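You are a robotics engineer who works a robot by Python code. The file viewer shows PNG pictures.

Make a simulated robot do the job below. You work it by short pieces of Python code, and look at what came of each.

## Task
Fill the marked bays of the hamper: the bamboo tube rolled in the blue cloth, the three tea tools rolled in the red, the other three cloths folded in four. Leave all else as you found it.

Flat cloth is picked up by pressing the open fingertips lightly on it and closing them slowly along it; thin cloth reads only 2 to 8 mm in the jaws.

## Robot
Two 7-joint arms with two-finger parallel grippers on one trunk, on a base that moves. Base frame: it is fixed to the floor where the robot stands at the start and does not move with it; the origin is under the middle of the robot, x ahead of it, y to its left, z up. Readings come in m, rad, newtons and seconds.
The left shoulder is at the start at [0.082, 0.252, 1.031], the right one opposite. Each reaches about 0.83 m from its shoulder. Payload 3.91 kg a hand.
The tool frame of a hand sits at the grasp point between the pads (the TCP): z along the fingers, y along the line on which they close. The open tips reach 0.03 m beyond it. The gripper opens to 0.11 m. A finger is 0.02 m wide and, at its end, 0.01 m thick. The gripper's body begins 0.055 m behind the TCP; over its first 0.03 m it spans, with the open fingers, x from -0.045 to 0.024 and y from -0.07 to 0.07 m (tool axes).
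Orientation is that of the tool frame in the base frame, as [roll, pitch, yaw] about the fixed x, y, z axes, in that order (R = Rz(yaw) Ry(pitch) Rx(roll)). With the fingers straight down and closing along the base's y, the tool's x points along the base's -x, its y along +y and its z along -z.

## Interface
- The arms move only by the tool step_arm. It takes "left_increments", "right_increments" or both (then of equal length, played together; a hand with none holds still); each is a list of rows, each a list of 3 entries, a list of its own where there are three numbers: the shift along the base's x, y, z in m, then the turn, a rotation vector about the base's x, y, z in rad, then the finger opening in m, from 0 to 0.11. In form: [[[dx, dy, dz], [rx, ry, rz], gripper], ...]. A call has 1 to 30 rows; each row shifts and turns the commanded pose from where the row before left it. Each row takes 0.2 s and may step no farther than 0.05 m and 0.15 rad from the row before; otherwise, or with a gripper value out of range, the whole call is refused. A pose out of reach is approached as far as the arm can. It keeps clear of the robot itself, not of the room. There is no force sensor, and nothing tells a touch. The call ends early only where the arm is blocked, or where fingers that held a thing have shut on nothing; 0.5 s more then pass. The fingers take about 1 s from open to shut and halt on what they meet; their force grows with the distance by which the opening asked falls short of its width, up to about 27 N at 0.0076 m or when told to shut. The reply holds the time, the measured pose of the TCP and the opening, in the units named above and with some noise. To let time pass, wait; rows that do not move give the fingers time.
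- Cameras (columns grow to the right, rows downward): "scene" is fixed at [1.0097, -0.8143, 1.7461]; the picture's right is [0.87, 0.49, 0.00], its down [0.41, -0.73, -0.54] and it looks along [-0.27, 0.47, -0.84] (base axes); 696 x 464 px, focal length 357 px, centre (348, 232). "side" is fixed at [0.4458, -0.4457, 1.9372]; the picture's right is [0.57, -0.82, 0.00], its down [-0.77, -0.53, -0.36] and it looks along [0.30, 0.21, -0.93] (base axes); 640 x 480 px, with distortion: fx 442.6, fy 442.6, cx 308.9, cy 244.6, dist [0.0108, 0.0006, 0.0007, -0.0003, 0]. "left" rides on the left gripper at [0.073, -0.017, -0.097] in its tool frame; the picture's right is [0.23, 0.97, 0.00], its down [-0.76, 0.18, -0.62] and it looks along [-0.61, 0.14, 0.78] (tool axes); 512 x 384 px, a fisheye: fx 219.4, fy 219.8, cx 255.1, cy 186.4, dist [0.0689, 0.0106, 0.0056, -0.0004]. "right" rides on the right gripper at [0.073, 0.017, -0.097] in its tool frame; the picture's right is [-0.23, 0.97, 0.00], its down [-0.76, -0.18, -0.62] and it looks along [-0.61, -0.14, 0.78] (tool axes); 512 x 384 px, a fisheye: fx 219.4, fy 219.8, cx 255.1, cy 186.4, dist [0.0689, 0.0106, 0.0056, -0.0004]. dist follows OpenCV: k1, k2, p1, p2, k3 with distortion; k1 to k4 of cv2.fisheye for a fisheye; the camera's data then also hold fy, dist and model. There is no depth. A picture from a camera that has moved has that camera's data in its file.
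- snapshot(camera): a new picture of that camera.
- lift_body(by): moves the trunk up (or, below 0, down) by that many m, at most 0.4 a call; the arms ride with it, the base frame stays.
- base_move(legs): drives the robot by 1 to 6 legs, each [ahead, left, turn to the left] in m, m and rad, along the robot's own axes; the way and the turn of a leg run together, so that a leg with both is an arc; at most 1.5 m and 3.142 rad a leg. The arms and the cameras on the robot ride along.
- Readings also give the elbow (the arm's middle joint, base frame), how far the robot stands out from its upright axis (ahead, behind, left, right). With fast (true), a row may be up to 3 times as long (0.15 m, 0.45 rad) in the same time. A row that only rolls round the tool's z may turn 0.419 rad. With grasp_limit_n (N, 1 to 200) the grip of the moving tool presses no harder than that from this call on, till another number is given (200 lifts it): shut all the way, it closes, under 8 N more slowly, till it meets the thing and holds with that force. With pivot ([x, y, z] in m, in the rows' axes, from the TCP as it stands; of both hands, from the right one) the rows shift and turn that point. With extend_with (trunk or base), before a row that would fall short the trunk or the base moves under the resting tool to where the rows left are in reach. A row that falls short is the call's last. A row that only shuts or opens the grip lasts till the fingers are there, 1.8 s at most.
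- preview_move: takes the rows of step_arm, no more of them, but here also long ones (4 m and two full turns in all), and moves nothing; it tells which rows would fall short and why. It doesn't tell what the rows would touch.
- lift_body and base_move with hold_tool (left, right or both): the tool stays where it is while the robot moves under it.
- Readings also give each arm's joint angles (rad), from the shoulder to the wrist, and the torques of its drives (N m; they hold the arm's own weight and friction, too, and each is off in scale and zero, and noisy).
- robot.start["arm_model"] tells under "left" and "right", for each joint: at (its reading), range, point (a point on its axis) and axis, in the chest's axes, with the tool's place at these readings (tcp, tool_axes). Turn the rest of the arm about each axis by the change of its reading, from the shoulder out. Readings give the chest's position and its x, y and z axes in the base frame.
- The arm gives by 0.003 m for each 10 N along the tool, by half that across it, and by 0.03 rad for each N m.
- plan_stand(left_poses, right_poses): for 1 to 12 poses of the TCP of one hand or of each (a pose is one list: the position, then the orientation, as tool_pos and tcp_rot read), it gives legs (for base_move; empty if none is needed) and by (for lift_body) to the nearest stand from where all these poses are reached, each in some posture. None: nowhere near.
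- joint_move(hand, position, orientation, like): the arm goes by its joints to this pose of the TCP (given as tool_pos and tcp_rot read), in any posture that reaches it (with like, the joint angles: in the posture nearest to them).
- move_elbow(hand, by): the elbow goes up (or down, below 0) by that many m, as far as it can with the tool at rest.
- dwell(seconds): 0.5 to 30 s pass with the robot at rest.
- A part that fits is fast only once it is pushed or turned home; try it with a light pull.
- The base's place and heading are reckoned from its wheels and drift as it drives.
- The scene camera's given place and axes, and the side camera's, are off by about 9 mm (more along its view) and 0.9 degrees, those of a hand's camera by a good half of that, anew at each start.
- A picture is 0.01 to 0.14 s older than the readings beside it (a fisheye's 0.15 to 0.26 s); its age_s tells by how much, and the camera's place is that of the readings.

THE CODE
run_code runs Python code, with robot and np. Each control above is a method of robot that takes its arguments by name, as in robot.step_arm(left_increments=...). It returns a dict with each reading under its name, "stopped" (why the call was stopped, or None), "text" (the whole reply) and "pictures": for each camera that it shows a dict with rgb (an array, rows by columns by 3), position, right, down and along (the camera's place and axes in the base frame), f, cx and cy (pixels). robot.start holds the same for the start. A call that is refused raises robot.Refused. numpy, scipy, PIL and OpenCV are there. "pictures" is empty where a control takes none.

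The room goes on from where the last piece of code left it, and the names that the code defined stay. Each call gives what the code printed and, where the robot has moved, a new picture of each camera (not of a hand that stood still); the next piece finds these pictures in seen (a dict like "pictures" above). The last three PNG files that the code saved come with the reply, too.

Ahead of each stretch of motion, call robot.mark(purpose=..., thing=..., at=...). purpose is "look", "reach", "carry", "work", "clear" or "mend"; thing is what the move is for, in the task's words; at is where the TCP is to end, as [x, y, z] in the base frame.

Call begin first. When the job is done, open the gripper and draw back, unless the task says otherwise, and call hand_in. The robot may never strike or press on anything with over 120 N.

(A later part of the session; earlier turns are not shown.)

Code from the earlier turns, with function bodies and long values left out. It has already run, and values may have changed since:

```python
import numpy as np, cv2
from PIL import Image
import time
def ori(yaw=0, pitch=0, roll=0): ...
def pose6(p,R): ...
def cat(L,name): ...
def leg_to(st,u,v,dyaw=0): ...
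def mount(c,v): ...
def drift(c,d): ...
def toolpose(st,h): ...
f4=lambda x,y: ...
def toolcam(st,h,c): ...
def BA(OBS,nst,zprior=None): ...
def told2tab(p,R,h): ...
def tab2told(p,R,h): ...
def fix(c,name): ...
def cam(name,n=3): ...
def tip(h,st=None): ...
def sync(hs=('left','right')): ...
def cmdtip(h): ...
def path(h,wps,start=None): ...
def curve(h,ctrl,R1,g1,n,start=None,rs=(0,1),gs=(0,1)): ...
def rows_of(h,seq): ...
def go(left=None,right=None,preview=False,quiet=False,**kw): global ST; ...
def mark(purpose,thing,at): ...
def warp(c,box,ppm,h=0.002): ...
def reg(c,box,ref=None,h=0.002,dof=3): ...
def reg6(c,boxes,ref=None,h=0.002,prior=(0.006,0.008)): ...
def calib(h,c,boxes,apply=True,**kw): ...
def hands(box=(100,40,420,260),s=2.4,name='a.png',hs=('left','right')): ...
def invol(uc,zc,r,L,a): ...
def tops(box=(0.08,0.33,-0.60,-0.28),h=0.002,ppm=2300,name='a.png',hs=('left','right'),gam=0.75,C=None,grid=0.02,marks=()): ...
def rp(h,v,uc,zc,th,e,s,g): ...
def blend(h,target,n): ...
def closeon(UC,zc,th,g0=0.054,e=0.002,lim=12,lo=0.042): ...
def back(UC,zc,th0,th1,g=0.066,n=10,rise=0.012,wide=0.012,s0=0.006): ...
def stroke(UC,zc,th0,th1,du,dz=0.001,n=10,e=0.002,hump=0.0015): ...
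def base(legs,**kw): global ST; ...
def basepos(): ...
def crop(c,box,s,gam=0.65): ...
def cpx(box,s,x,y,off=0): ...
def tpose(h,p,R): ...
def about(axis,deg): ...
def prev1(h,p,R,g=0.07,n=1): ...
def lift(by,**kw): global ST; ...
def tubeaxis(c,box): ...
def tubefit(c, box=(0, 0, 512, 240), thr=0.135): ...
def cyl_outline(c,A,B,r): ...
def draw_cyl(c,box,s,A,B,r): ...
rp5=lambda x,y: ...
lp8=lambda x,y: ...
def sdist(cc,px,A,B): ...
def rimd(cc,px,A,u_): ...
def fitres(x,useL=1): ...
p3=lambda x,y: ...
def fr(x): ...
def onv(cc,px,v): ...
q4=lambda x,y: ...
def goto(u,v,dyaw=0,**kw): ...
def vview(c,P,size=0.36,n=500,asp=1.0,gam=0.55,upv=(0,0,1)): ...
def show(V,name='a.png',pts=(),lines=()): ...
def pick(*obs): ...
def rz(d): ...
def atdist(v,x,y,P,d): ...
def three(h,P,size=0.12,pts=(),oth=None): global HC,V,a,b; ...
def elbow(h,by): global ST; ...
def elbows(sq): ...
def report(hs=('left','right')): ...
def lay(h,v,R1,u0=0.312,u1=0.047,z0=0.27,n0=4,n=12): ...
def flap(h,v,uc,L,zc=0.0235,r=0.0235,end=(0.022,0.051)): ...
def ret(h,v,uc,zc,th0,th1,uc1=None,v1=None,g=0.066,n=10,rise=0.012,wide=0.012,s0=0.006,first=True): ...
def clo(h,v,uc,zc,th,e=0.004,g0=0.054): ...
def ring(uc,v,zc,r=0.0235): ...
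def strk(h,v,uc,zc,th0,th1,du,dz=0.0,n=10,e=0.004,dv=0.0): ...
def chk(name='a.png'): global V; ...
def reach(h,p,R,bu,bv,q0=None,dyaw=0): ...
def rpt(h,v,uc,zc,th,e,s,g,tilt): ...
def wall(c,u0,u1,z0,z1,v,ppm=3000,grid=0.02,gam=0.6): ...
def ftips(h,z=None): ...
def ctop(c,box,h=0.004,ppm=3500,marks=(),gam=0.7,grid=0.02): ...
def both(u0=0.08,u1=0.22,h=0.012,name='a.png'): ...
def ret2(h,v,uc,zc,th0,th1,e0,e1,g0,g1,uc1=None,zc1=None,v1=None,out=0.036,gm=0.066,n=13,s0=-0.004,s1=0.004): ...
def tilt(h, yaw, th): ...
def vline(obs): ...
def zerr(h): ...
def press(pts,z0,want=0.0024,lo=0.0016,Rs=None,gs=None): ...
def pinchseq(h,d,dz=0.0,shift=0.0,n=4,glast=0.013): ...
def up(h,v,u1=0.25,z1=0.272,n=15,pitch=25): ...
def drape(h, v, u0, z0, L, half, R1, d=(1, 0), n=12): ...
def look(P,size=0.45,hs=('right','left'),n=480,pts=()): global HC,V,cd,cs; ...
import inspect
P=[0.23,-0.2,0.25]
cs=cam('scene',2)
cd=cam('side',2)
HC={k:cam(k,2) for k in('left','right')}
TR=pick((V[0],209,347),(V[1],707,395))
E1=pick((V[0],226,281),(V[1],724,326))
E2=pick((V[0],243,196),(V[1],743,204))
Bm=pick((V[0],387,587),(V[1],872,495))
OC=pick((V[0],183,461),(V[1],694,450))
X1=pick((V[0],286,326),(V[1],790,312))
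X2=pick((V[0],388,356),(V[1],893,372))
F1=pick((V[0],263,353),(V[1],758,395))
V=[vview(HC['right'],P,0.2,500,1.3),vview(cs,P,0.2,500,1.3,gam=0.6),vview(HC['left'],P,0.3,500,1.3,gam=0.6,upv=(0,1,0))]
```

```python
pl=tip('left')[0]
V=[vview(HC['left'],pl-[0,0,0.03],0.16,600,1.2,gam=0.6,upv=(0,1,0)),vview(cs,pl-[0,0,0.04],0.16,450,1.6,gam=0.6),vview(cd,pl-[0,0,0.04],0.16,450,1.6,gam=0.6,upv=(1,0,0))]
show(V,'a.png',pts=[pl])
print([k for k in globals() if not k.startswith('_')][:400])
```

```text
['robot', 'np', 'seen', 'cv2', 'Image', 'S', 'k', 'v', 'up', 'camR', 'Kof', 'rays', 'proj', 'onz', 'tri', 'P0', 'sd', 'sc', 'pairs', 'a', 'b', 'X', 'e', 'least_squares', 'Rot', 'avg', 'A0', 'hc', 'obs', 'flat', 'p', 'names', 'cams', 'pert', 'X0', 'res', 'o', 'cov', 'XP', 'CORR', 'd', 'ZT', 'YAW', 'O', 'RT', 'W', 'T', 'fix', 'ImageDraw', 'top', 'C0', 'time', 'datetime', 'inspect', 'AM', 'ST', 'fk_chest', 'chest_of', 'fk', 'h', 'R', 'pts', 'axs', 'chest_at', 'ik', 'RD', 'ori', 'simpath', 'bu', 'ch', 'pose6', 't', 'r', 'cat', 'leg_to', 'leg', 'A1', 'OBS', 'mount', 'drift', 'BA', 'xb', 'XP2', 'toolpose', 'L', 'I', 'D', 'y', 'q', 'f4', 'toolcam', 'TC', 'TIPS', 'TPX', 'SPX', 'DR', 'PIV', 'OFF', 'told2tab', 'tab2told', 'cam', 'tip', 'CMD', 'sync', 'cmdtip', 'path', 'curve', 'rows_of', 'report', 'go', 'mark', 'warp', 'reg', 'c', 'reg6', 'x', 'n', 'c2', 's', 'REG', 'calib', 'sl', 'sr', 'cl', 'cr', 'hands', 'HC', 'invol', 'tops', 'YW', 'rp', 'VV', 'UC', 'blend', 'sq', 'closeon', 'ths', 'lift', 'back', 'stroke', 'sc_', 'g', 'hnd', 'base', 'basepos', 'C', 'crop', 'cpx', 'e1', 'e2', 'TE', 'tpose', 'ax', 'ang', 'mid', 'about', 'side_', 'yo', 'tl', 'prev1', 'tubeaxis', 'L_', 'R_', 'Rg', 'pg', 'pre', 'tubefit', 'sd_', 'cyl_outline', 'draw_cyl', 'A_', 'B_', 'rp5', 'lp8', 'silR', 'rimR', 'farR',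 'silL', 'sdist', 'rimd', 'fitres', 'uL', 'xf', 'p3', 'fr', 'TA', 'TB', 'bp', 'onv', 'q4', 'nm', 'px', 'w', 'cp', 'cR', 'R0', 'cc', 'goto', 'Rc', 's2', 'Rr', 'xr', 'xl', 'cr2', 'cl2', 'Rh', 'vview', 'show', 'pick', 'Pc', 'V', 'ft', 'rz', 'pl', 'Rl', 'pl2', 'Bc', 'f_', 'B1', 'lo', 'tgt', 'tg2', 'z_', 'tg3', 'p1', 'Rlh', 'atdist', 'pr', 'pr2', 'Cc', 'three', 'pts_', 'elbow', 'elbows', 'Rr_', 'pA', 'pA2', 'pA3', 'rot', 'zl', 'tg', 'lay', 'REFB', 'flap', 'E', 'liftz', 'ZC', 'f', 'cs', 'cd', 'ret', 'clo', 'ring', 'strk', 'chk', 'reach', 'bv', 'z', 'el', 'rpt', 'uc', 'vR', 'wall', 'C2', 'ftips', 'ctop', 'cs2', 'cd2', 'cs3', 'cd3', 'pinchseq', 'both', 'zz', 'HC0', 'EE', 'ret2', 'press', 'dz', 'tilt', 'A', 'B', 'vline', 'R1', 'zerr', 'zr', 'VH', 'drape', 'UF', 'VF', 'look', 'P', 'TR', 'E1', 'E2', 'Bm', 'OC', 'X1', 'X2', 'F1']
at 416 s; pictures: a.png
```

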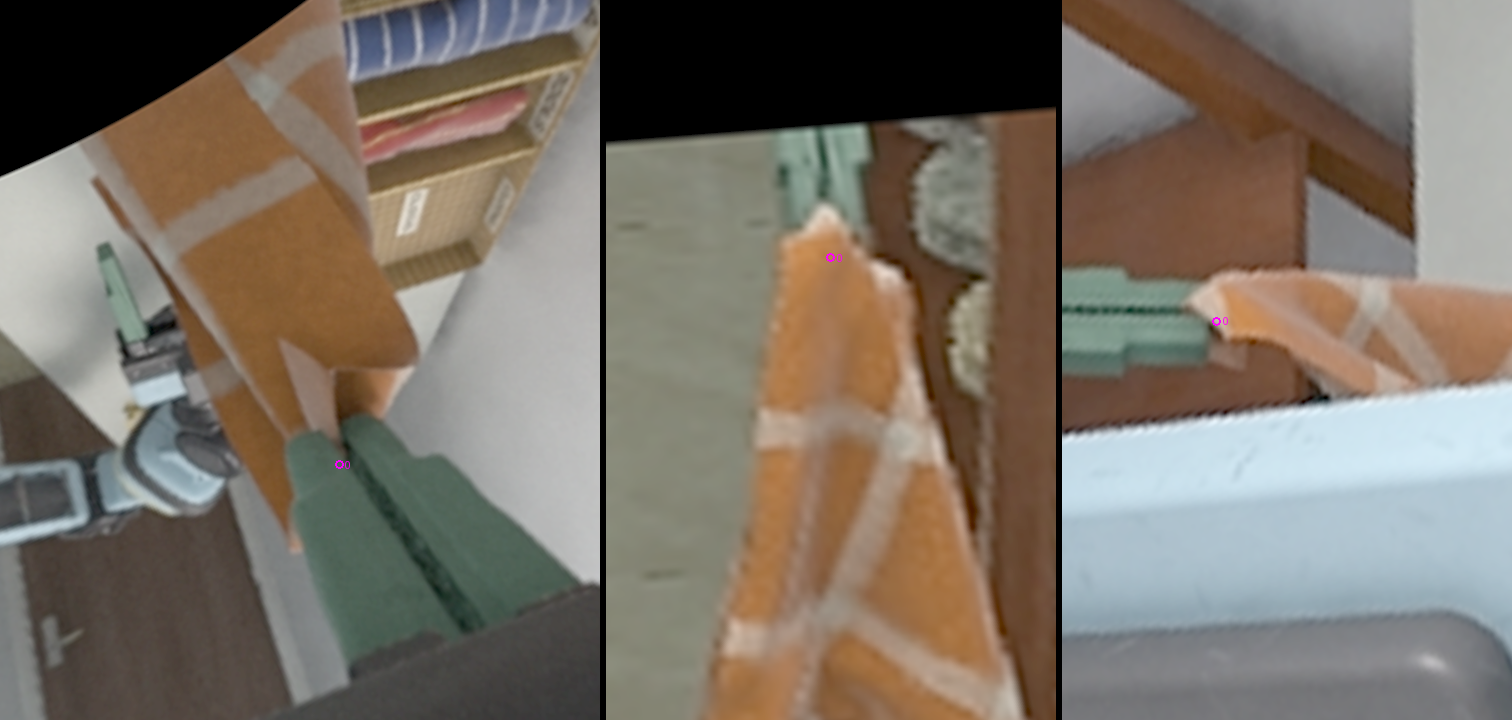

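```python
pl=np.array([0.29,-0.18,0.39]); Rl=rz(42)@ori(-90,0,-50)
Cp=pl+rz(42)@(TR-tip('left')[0]); print(Cp)
Rr=rz(-48)@ori(90,0,72); dr=Rr[:,2]; print(dr)
pre=Cp+[0,0,0.022]-dr*0.055
sl=curve('left',[pl],Rl,0.0,9); sr=curve('right',[[0.225,-0.335,0.23],pre],Rr,0.04,9)
print(pre); elbows({'left':sl,'right':sr}); r=go(left=sl,right=sr,preview=True)
```

```text
[ 0.29297298 -0.25421765  0.22436612]
[ 0.70677273  0.63638102 -0.30901699]
[ 0.25410048 -0.28921861  0.26336205]
left lowest elbow (model) [0.09 0.19 0.35] end elbow [0.07 0.2  0.39] end q [ 2.78  0.79 -1.37  1.87  1.87 -1.21  0.42] ik err 0.000
right lowest elbow (model) [ 0.02 -0.82  0.2 ] end elbow [ 0.13 -0.73  0.26] end q [ 2.23  0.75 -1.23  2.5   0.78 -1.16  1.21] ik err 0.001
left rows 9 max step 0.004 0.081
right rows 9 max step 0.019 0.093
every row is in reach
at 416 s; pictures: scene, side
```

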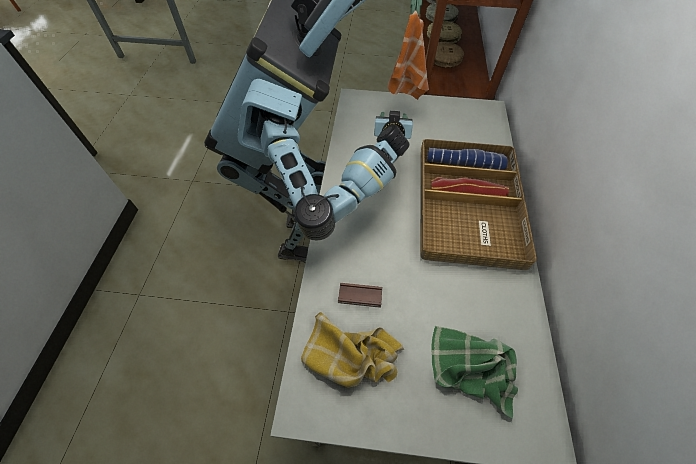

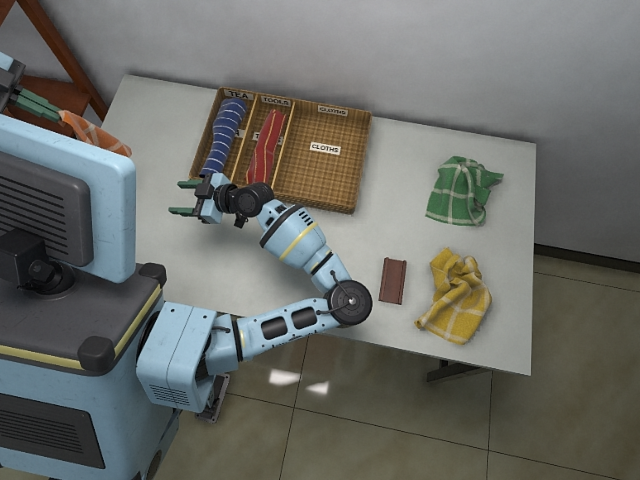

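```python
pl=np.array([0.305,-0.18,0.39]); Cp=pl+rz(42)@(TR-tip('left')[0]); pre=Cp+[0,0,0.022]-dr*0.055
sl=curve('left',[pl],Rl,0.0,10); sr=curve('right',[[0.23,-0.335,0.23],pre],Rr,0.04,10)
mark('reach','orange cloth',Cp)
go(left=sl,right=sr)
cs=cam('scene',2); cd=cam('side',2); HC={k:cam(k,2) for k in('left','right')}
P=Cp+[0,0,0.02]
V=[vview(HC['right'],P,0.14,500,1.3),vview(cs,P,0.2,500,1.3,gam=0.6),vview(cd,P,0.2,500,1.3,gam=0.6,upv=(1,0,0))]
show(V,'a.png',pts=[Cp])
```

```text
clock 418.7 wall 13
left tip [ 0.3049 -0.1796  0.3892] err [-0.1  0.4 -0.8] rot [0.3 0.1 0. ] open 0.002 q [ 2.66  0.75 -1.24  1.82  1.8  -1.28  0.41] tau [14.57, -1.62, 7.83, -3.48, -0.26, 0.76] elbow [0.09 0.19 0.37]
right tip [ 0.2688 -0.2893  0.2641] err [-0.3 -0.   0.8] rot [ 0.1 -0.2  0.1] open 0.0416 q [ 2.22  0.76 -1.24  2.46  0.77 -1.11  1.17] tau [13.06, -0.66, 6.81, -2.03, -0.64, 0.27] elbow [ 0.13 -0.73  0.26]
at 421 s; pictures: scene, right, left, side, a.png
```

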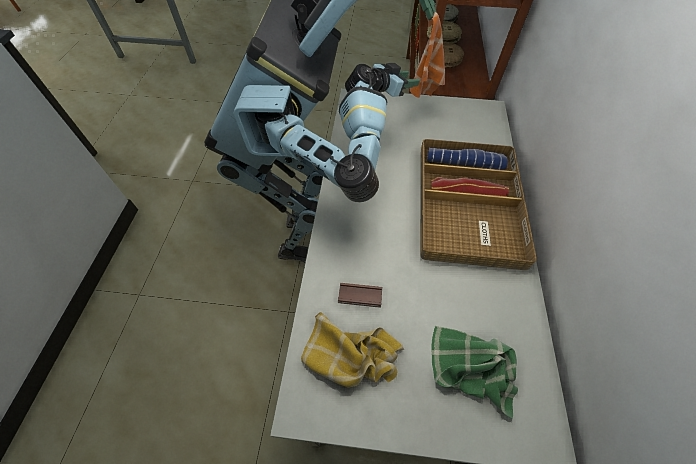

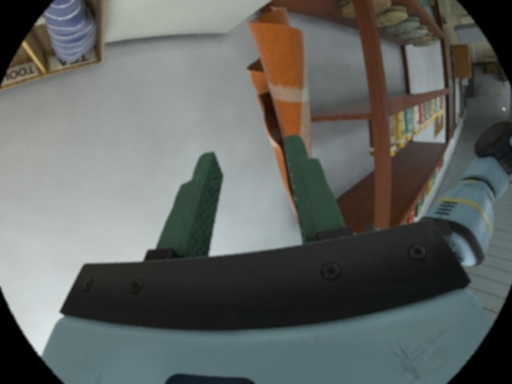

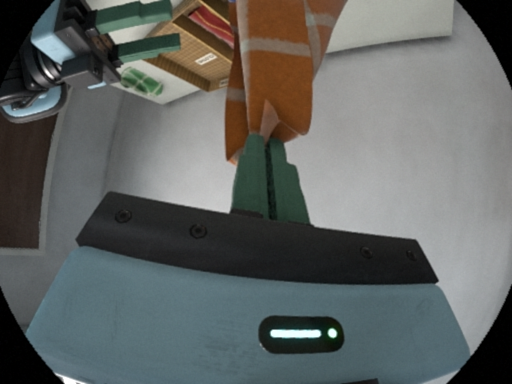

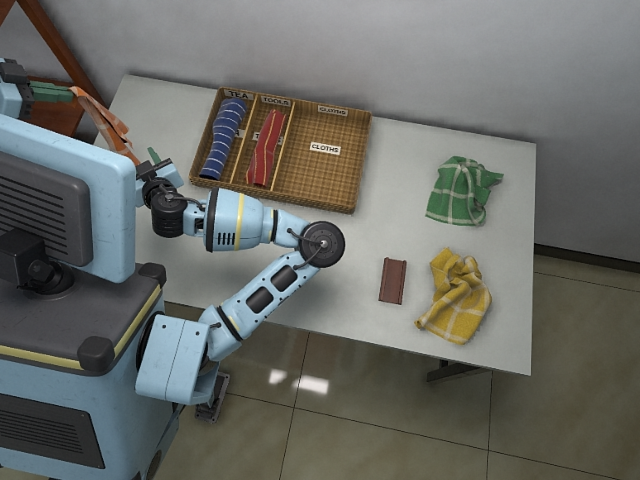

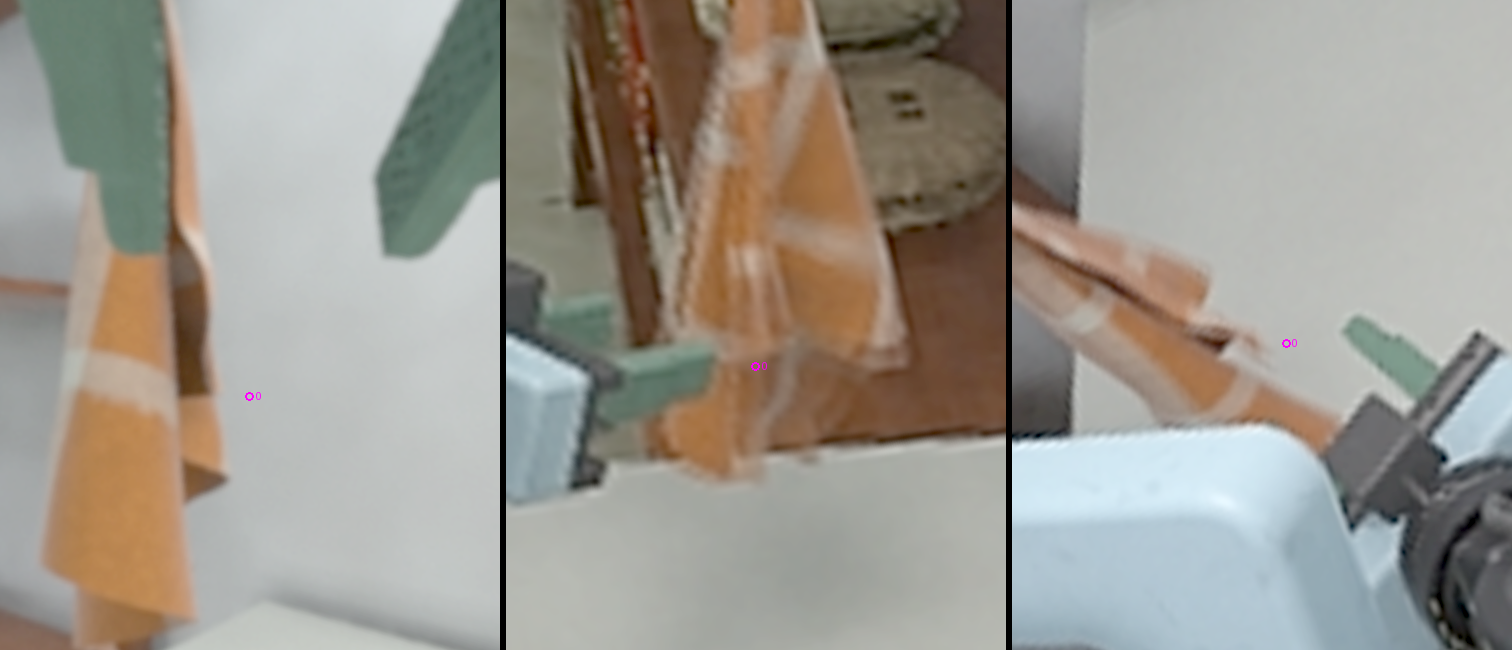

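```python
cs=cam('scene',1); cd=cam('side',1); HC={k:cam(k,1) for k in('left','right')}
V=[vview(HC['right'],P,0.14,380,1.6),vview(cs,P,0.2,380,1.6,gam=0.6),vview(cd,P,0.2,380,1.6,gam=0.6,upv=(1,0,0)),vview(HC['left'],P+[0,0,0.03],0.2,380,1.6,gam=0.6,upv=(1,0,0))]
show(V,'a.png',pts=[Cp])
```

```text
at 421 s; pictures: a.png
```

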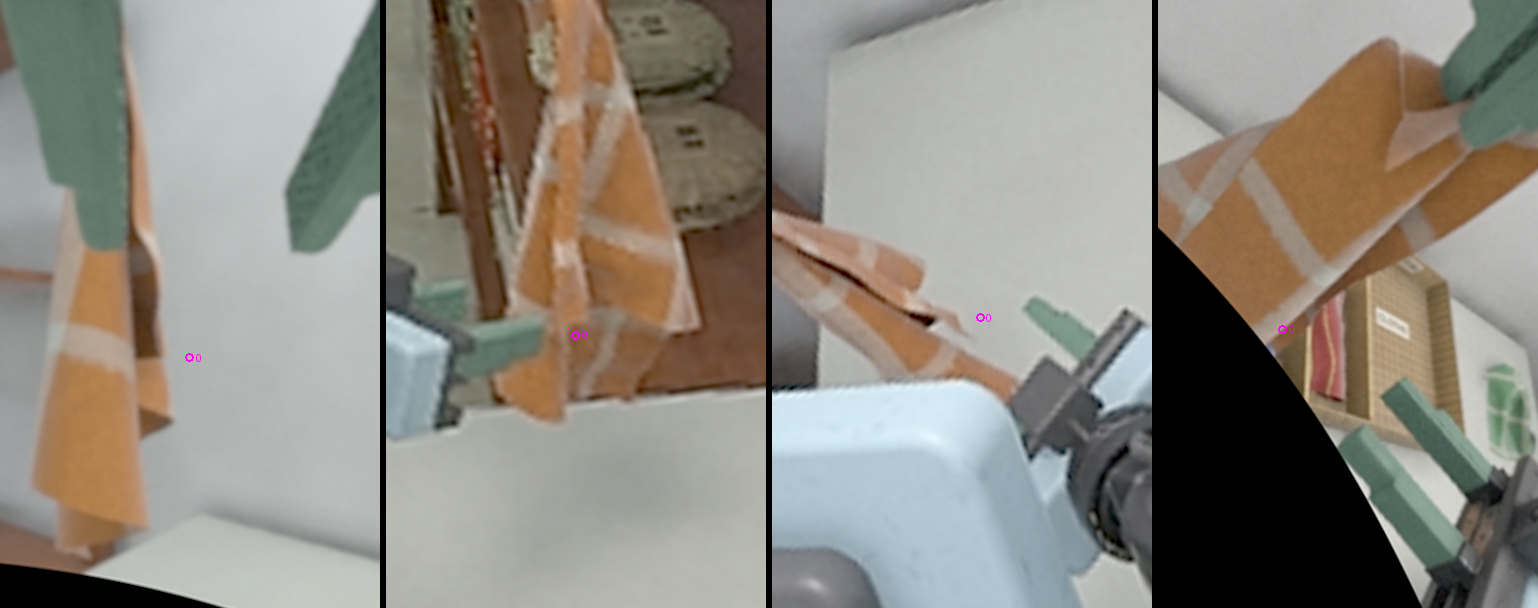

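```python
cs=cam('scene',5); cd=cam('side',5); HC={k:cam(k,3) for k in('left','right')}
P2=Cp+[-0.01,0.015,0.0]
V=[vview(HC['right'],P2,0.1,500,1.5),vview(cs,P2,0.13,500,1.5,gam=0.7),vview(cd,P2,0.13,500,1.5,gam=0.7,upv=(1,0,0))]
show(V,'a.png',pts=[Cp])
```

```text
at 421 s; pictures: a.png
```

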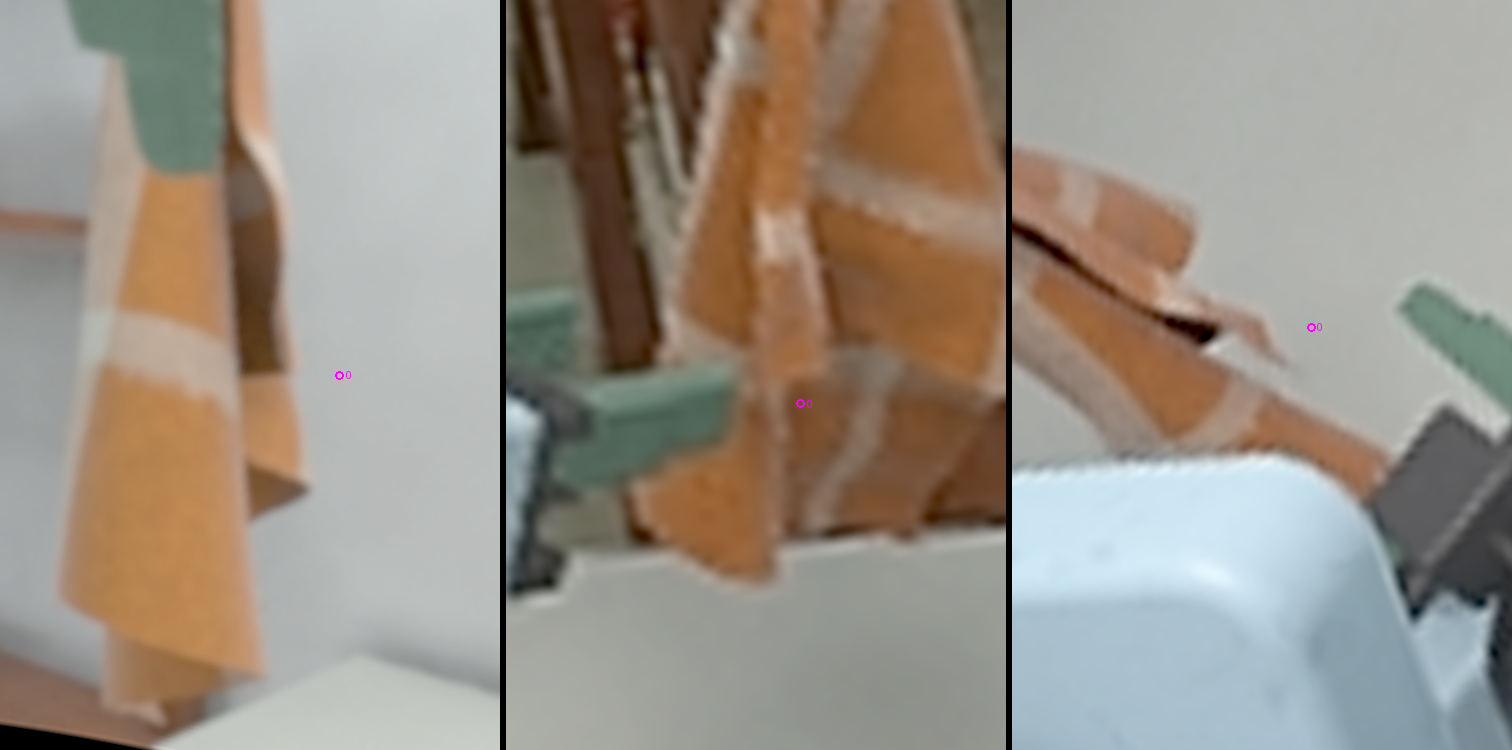

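```python
TR=pick((V[0],284,373),(V[1],772,385),(V[2],1292,368))
F1=pick((V[0],297,372),(V[1],824,372),(V[2],1268,325))
E1=pick((V[0],265,180),(V[1],757,238),(V[2],1185,308))
A1_=pick((V[0],264,676),(V[1],775,578))
A2_=pick((V[0],62,598),(V[1],637,510))
A3_=pick((V[0],238,385),(V[1],757,375),(V[2],1258,395))
A4_=pick((V[0],95,335),(V[1],668,335))
p,R=tip('right')
for nm,X in zip('TR F1 E1 A1 A2 A3 A4'.split(),[TR,F1,E1,A1_,A2_,A3_,A4_]): print(nm,(R.T@(X-p)).round(4))
print(R.round(2))
show(V,'a.png',pts=[TR,F1,E1,A1_,A2_,A3_,A4_]+[p+R@np.array([x,y*(0.0208),0]) for x in(-.01,.01) for y in(-1,1)])
```

```text
[ 0.2997 -0.2471  0.2247] [0.0004 0.0021 0.0021]
[ 0.3142 -0.2394  0.2235] [0.001  0.0018 0.0018]
[ 0.2997 -0.2401  0.2645] [0.0019 0.0022 0.0004]
[ 0.303  -0.2394  0.1605] [0.001 0.001]
[ 0.2657 -0.225   0.1796] [0.0048 0.0048]
[ 0.2968 -0.2363  0.2216] [0.0009 0.002  0.0027]
[ 0.275  -0.2227  0.2304] [0.0029 0.0029]
TR [0.0219 0.0105 0.0608]
F1 [0.0182 0.0066 0.0763]
E1 [-0.0174  0.0157  0.0531]
A1 [0.0807 0.0141 0.0877]
A2 [0.068  0.0498 0.0647]
A3 [0.0232 0.0206 0.0666]
A4 [0.017  0.0452 0.0571]
[[-0.23 -0.67  0.71]
 [-0.21  0.74  0.64]
 [-0.95 -0.   -0.31]]
at 421 s; pictures: a.png
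```

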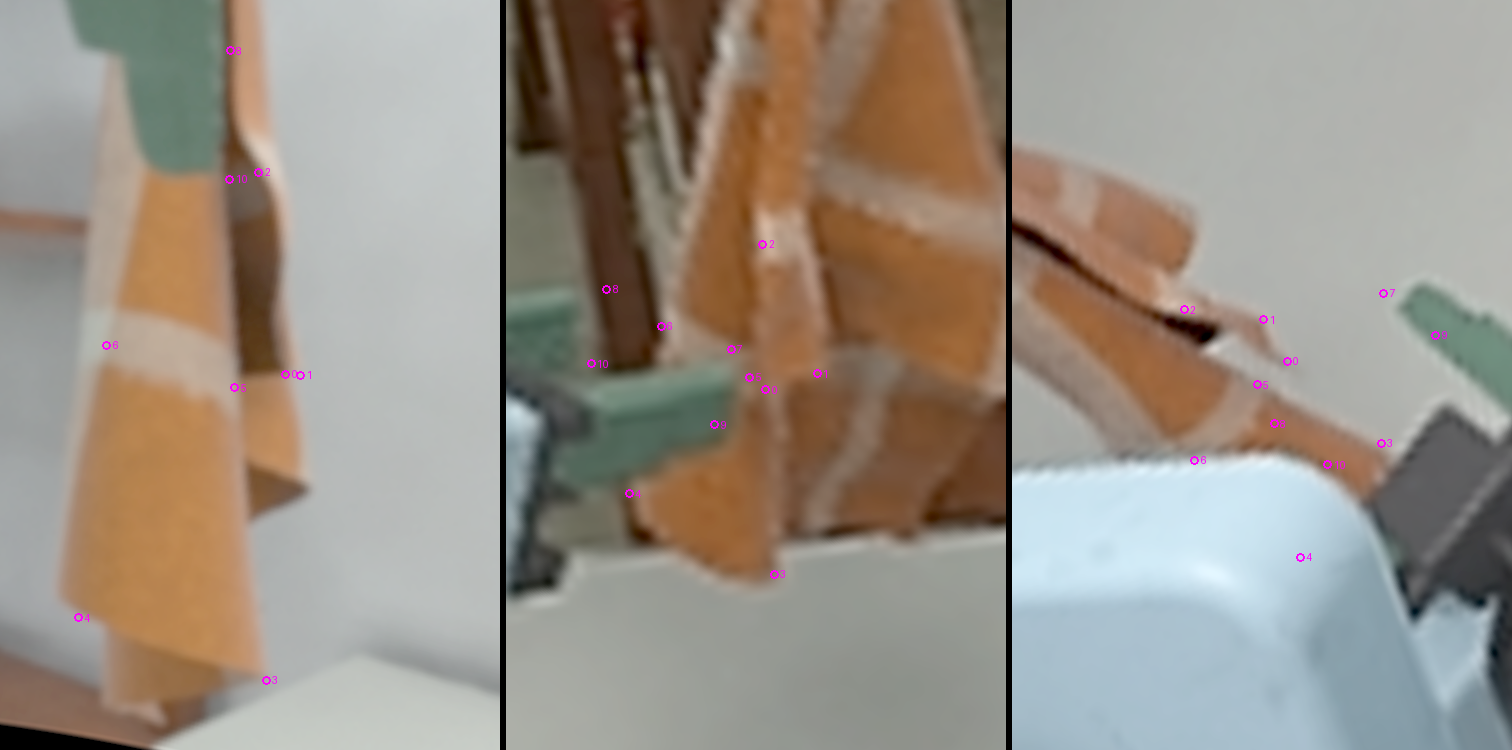

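```python
p0,R0_=tip('right'); pc,Rc_=cmdtip('right')
def tl_(x,y,z): return p0+R0_@np.array([x,y,z])
sr=path('right',[(tl_(0.005,-0.0005,0.045),None,0.03,2),(tl_(0.005,-0.0005,0.064),None,0.03,2),(tl_(0.004,-0.001,0.081),None,0.03,2)])
mark('reach','orange cloth',sr[-1][0])
go(right=sr)
cs=cam('scene',2); cd=cam('side',2); HC={k:cam(k,2) for k in('left','right')}
P2=tip('right')[0]
V=[vview(HC['right'],P2,0.1,500,1.3),vview(cs,P2,0.13,500,1.3,gam=0.7),vview(cd,P2,0.13,500,1.3,gam=0.7,upv=(1,0,0))]
show(V,'a.png')
```

```text
clock 422.3 wall 9
right tip [ 0.3263 -0.2385  0.2358] err [0.5 0.6 0.2] rot [ 0.  -0.1  0.2] open 0.0297 q [ 2.13  0.58 -1.31  2.24  0.63 -1.05  1.12] tau [14.47, -0.23, 8.2, -0.12, -0.73, 0.36] elbow [ 0.16 -0.68  0.23]
at 423 s; pictures: scene, right, side, a.png
```

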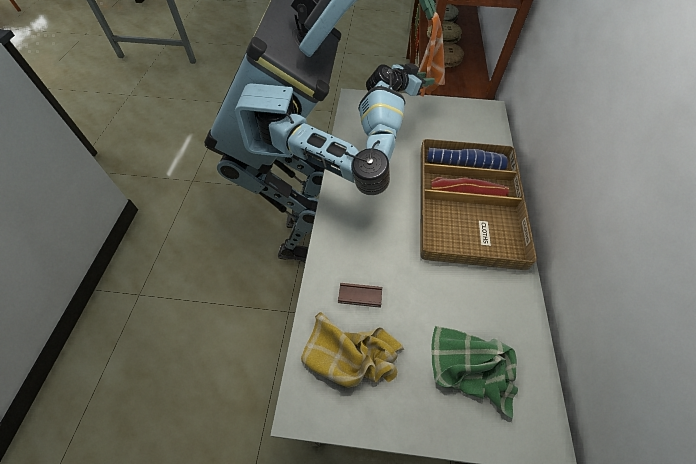

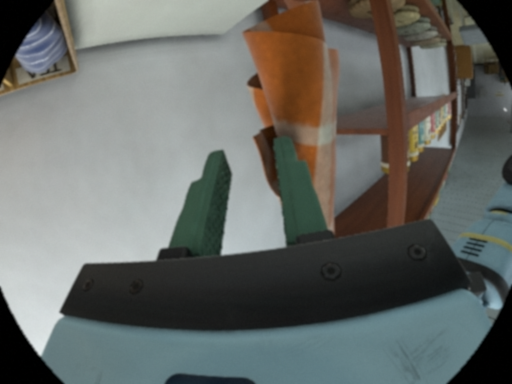

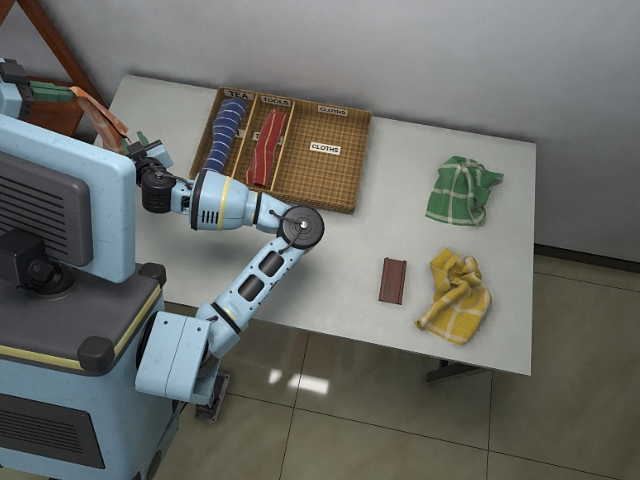

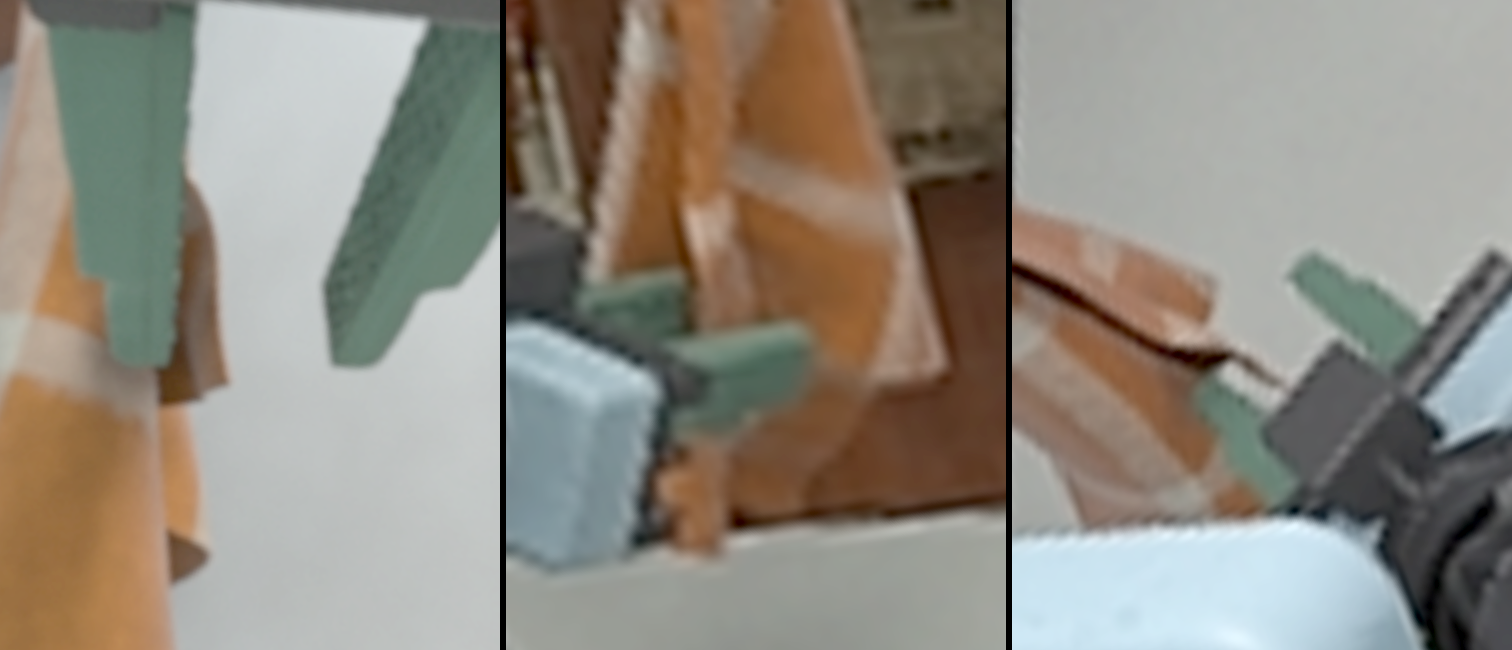

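```python
X=pick((V[0],229,385),(V[2],1281,384)); p0,R0_=tip('right'); loc=R0_.T@(X-p0); print(loc.round(4))
adv=float(np.clip(loc[2]+0.019,0,0.005))
go(right=path('right',[(tl_(0,0.004,adv),None,0.02,1),(tl_(0,0.009,adv),None,0.010,1),(tl_(0,0.011,adv),None,0.0,1),(None,None,0.0,2)]))
cs=cam('scene',2); cd=cam('side',2); HC={k:cam(k,2) for k in('left','right')}
P2=tip('right')[0]
V=[vview(HC['right'],P2,0.1,500,1.3),vview(cs,P2,0.13,500,1.3,gam=0.7),vview(cd,P2,0.13,500,1.3,gam=0.7,upv=(1,0,0))]
show(V,'a.png')
```

```text
[ 0.3159 -0.2385  0.2229] [0.002 0.002]
[ 0.0146  0.0069 -0.0034]
clock 423.9 wall 5
right tip [ 0.3223 -0.2275  0.2348] err [-0.1 -0.4  0.5] rot [ 0.1 -0.   0.2] open 0.0018 q [ 2.14  0.55 -1.33  2.23  0.61 -1.07  1.15] tau [14.67, 0.23, 8.26, -0.49, -0.68, 0.43] elbow [ 0.17 -0.67  0.24]
at 425 s; pictures: scene, right, side, a.png
```

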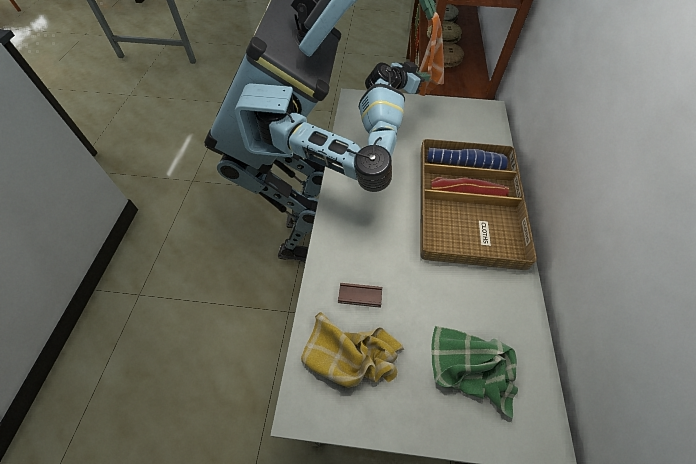

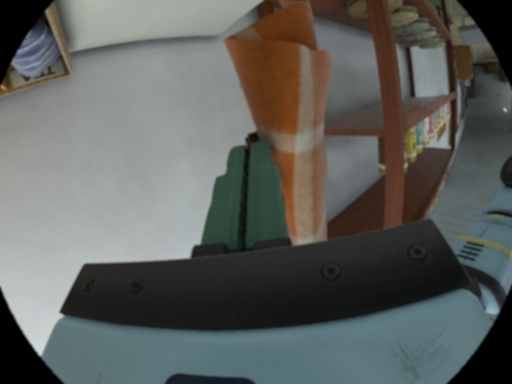

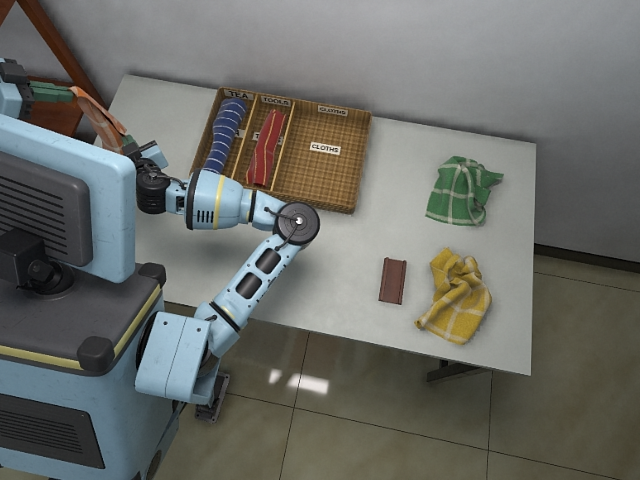

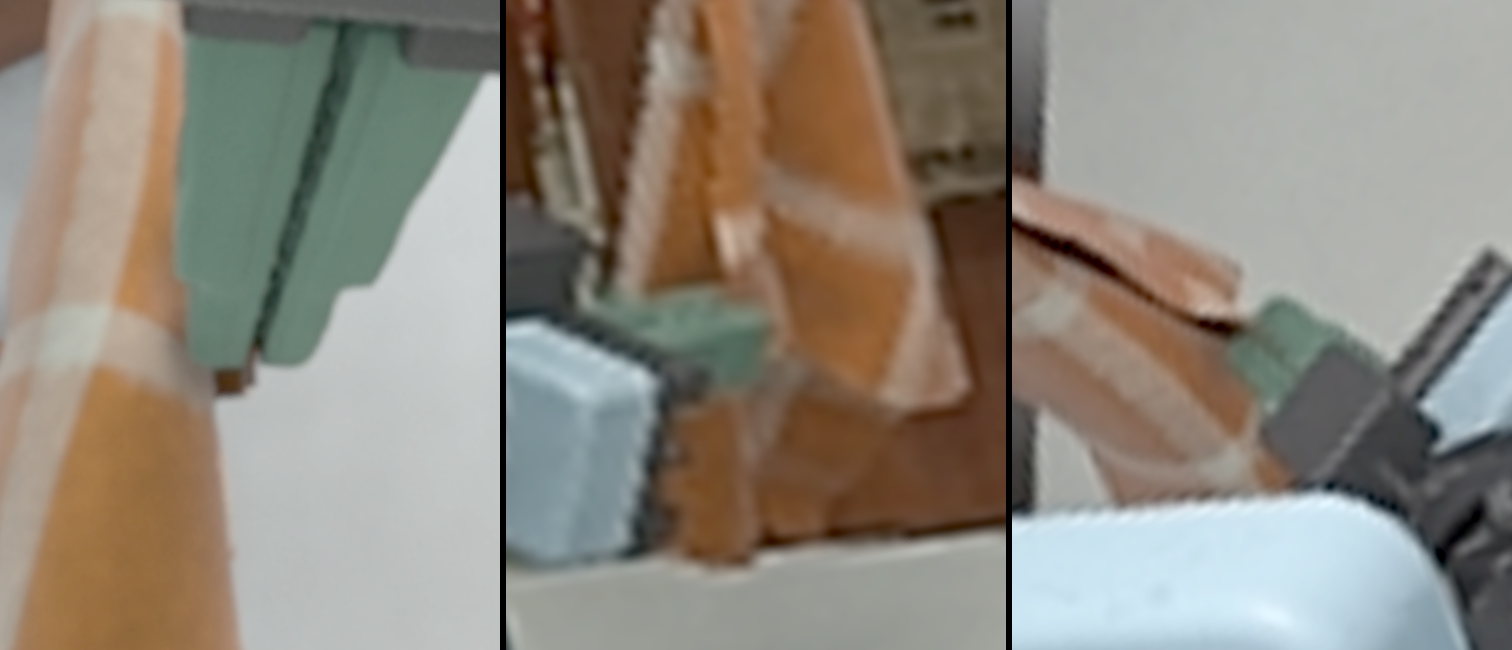

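```python
sl=curve('left',[[0.28,-0.10,0.39],[0.235,-0.015,0.275]],ori(-90,25),0.0,16)
sr=curve('right',[[0.30,-0.225,0.30],[0.235,-0.195,0.305]],ori(90,25),0.0,16)
print(np.round([np.linalg.norm(a_[0]-b_[0]) for a_,b_ in zip(sl,sr)],3))
elbows({'left':sl,'right':sr}); r=go(left=sl,right=sr,preview=True)
print(basepos())
```

```text
[0.162 0.159 0.157 0.154 0.151 0.149 0.148 0.149 0.152 0.155 0.16  0.165
 0.17  0.174 0.178 0.182]
left lowest elbow (model) [0.03 0.25 0.34] end elbow [0.03 0.25 0.34] end q [ 2.69  1.   -1.34  2.13  1.78 -1.8  -0.41] ik err 0.000
right lowest elbow (model) [ 0.17 -0.67  0.26] end elbow [ 0.13 -0.5   0.43] end q [ 2.78  0.01 -1.39  1.56  1.75 -1.76  0.01] ik err 0.000
left rows 16 max step 0.017 0.067
right rows 16 max step 0.011 0.086
right hand would fall short: row 15, 16 (row 15: the arm would meet the robot's body; short by 0.006 m and 0.087 rad; the last pose is in reach with the trunk moved by 0.05 m; with extend_with the robot looks for a place from which the rows are in reach)
[-0.21159446 -0.27056796 -0.00132756]
at 425 s; pictures: scene, side
```

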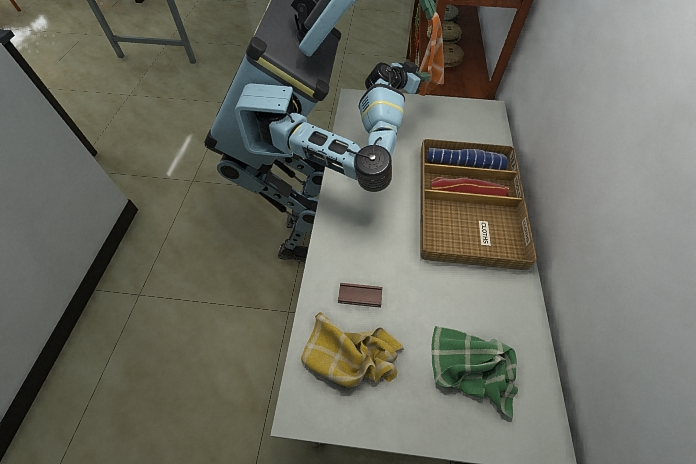

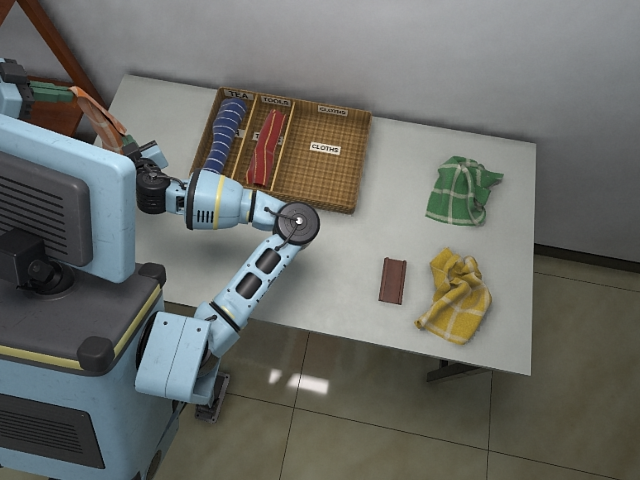

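```python
import io,contextlib
for (u_,pit,rol) in [(0.19,0,45),(0.19,10,50),(0.19,0,60),(0.20,0,35),(0.19,10,65)]:
    sl=curve('left',[[0.28,-0.10,0.39],[u_,-0.015,0.275]],ori(-90,pit,-30),0.0,16)
    sr=curve('right',[[0.30,-0.225,0.30],[u_,-0.195,0.305]],ori(90,pit,rol),0.0,16)
    print(u_,pit,rol); elbows({'left':sl,'right':sr}); r=go(left=sl,right=sr,preview=True)
```

```text
0.19 0 45
left lowest elbow (model) [0.01 0.28 0.29] end elbow [0.01 0.28 0.29] end q [ 2.42  1.17 -1.13  1.94  2.28 -1.72 -0.54] ik err 0.000
right lowest elbow (model) [ 0.16 -0.68  0.25] end elbow [ 0.17 -0.63  0.33] end q [ 2.44  0.43 -1.18  1.91  1.97 -1.16  0.04] ik err 0.000
left rows 16 max step 0.019 0.051
right rows 16 max step 0.013 0.060
every row is in reach
0.19 10 50
left lowest elbow (model) [-0.02  0.29  0.29] end elbow [-0.02  0.29  0.29] end q [ 2.46  1.25 -1.12  2.07  2.19 -1.6  -0.5 ] ik err 0.000
right lowest elbow (model) [ 0.16 -0.68  0.25] end elbow [ 0.16 -0.65  0.34] end q [ 2.47  0.49 -1.21  2.07  1.74 -1.03  0.26] ik err 0.000
left rows 16 max step 0.019 0.045
right rows 16 max step 0.013 0.049
every row is in reach
0.19 0 60
left lowest elbow (model) [0.01 0.28 0.29] end elbow [0.01 0.28 0.29] end q [ 2.42  1.17 -1.13  1.94  2.28 -1.72 -0.54] ik err 0.000
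right lowest elbow (model) [ 0.16 -0.68  0.24] end elbow [ 0.16 -0.67  0.3 ] end q [ 2.32  0.55 -1.17  2.05  1.91 -0.88  0.03] ik err 0.000
left rows 16 max step 0.019 0.051
right rows 16 max step 0.013 0.054
every row is in reach
0.2 0 35
left lowest elbow (model) [0.01 0.27 0.29] end elbow [0.01 0.27 0.29] end q [ 2.42  1.15 -1.14  1.91  2.27 -1.72 -0.56] ik err 0.000
right lowest elbow (model) [ 0.16 -0.68  0.25] end elbow [ 0.17 -0.6   0.36] end q [ 2.51  0.33 -1.21  1.77  2.01 -1.34  0.01] ik err 0.000
left rows 16 max step 0.019 0.051
right rows 16 max step 0.012 0.065
every row is in reach
0.19 10 65
left lowest elbow (model) [-0.02  0.29  0.29] end elbow [-0.02  0.29  0.29] end q [ 2.46  1.25 -1.12  2.07  2.19 -1.6  -0.5 ] ik err 0.000
right lowest elbow (model) [ 0.16 -0.68  0.24] end elbow [ 0.15 -0.69  0.3 ] end q [ 2.37  0.61 -1.24  2.21  1.57 -0.74  0.36] ik err 0.000
left rows 16 max step 0.019 0.045
right rows 16 max step 0.013 0.043
every row is in reach
at 425 s; pictures: scene, side
```

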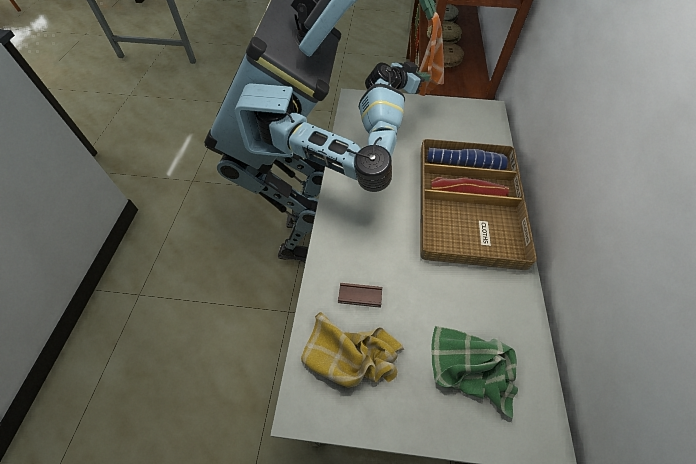

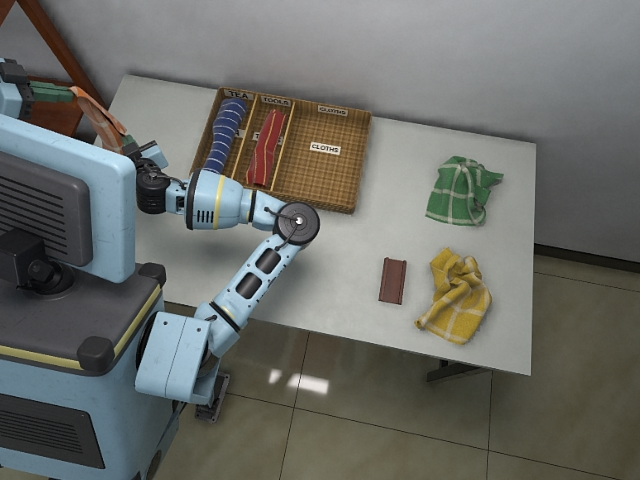

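```python
sl=curve('left',[[0.28,-0.10,0.39],[0.195,-0.018,0.28]],ori(-90,0,-20),0.0,16)
sr=curve('right',[[0.30,-0.225,0.30],[0.195,-0.195,0.305]],ori(90,0,35),0.0,16)
r=go(left=sl,right=sr,preview=True)
if 'every row' in r['text']:
    mark('work','orange cloth',[0.195,-0.018,0.28]); go(left=sl,right=sr)
    time.sleep(2.0)
    cs=cam('scene',2); cd=cam('side',2); HC={k:cam(k,2) for k in('left','right')}
    P=[0.195,-0.1,0.16]
    V=[vview(HC['left'],P,0.35,500,1.3),vview(cs,P,0.35,500,1.3,gam=0.7),vview(HC['right'],P,0.35,500,1.3)]
    show(V,'a.png')
```

```text
left rows 16 max step 0.018 0.056
right rows 16 max step 0.013 0.065
every row is in reach
clock 428.4 wall 28
left tip [ 0.1944 -0.0178  0.2793] err [-0.6  0.2 -0.7] rot [ 0.   0.  -0.1] open 0.002 q [ 2.5   1.06 -1.16  1.92  2.21 -1.84 -0.47] tau [13.19, -2.28, 6.98, -2.42, 0.0, 0.17] elbow [0.03 0.26 0.31]
right tip [ 0.194  -0.1952  0.3061] err [-1.  -0.2  1.1] rot [0.3 0.2 0.1] open 0.0018 q [ 2.51  0.33 -1.2   1.78  2.01 -1.33  0.03] tau [14.97, 0.54, 7.68, -2.61, 0.08, 0.48] elbow [ 0.17 -0.6   0.35]
at 430 s; pictures: scene, right, left, side, a.png
```

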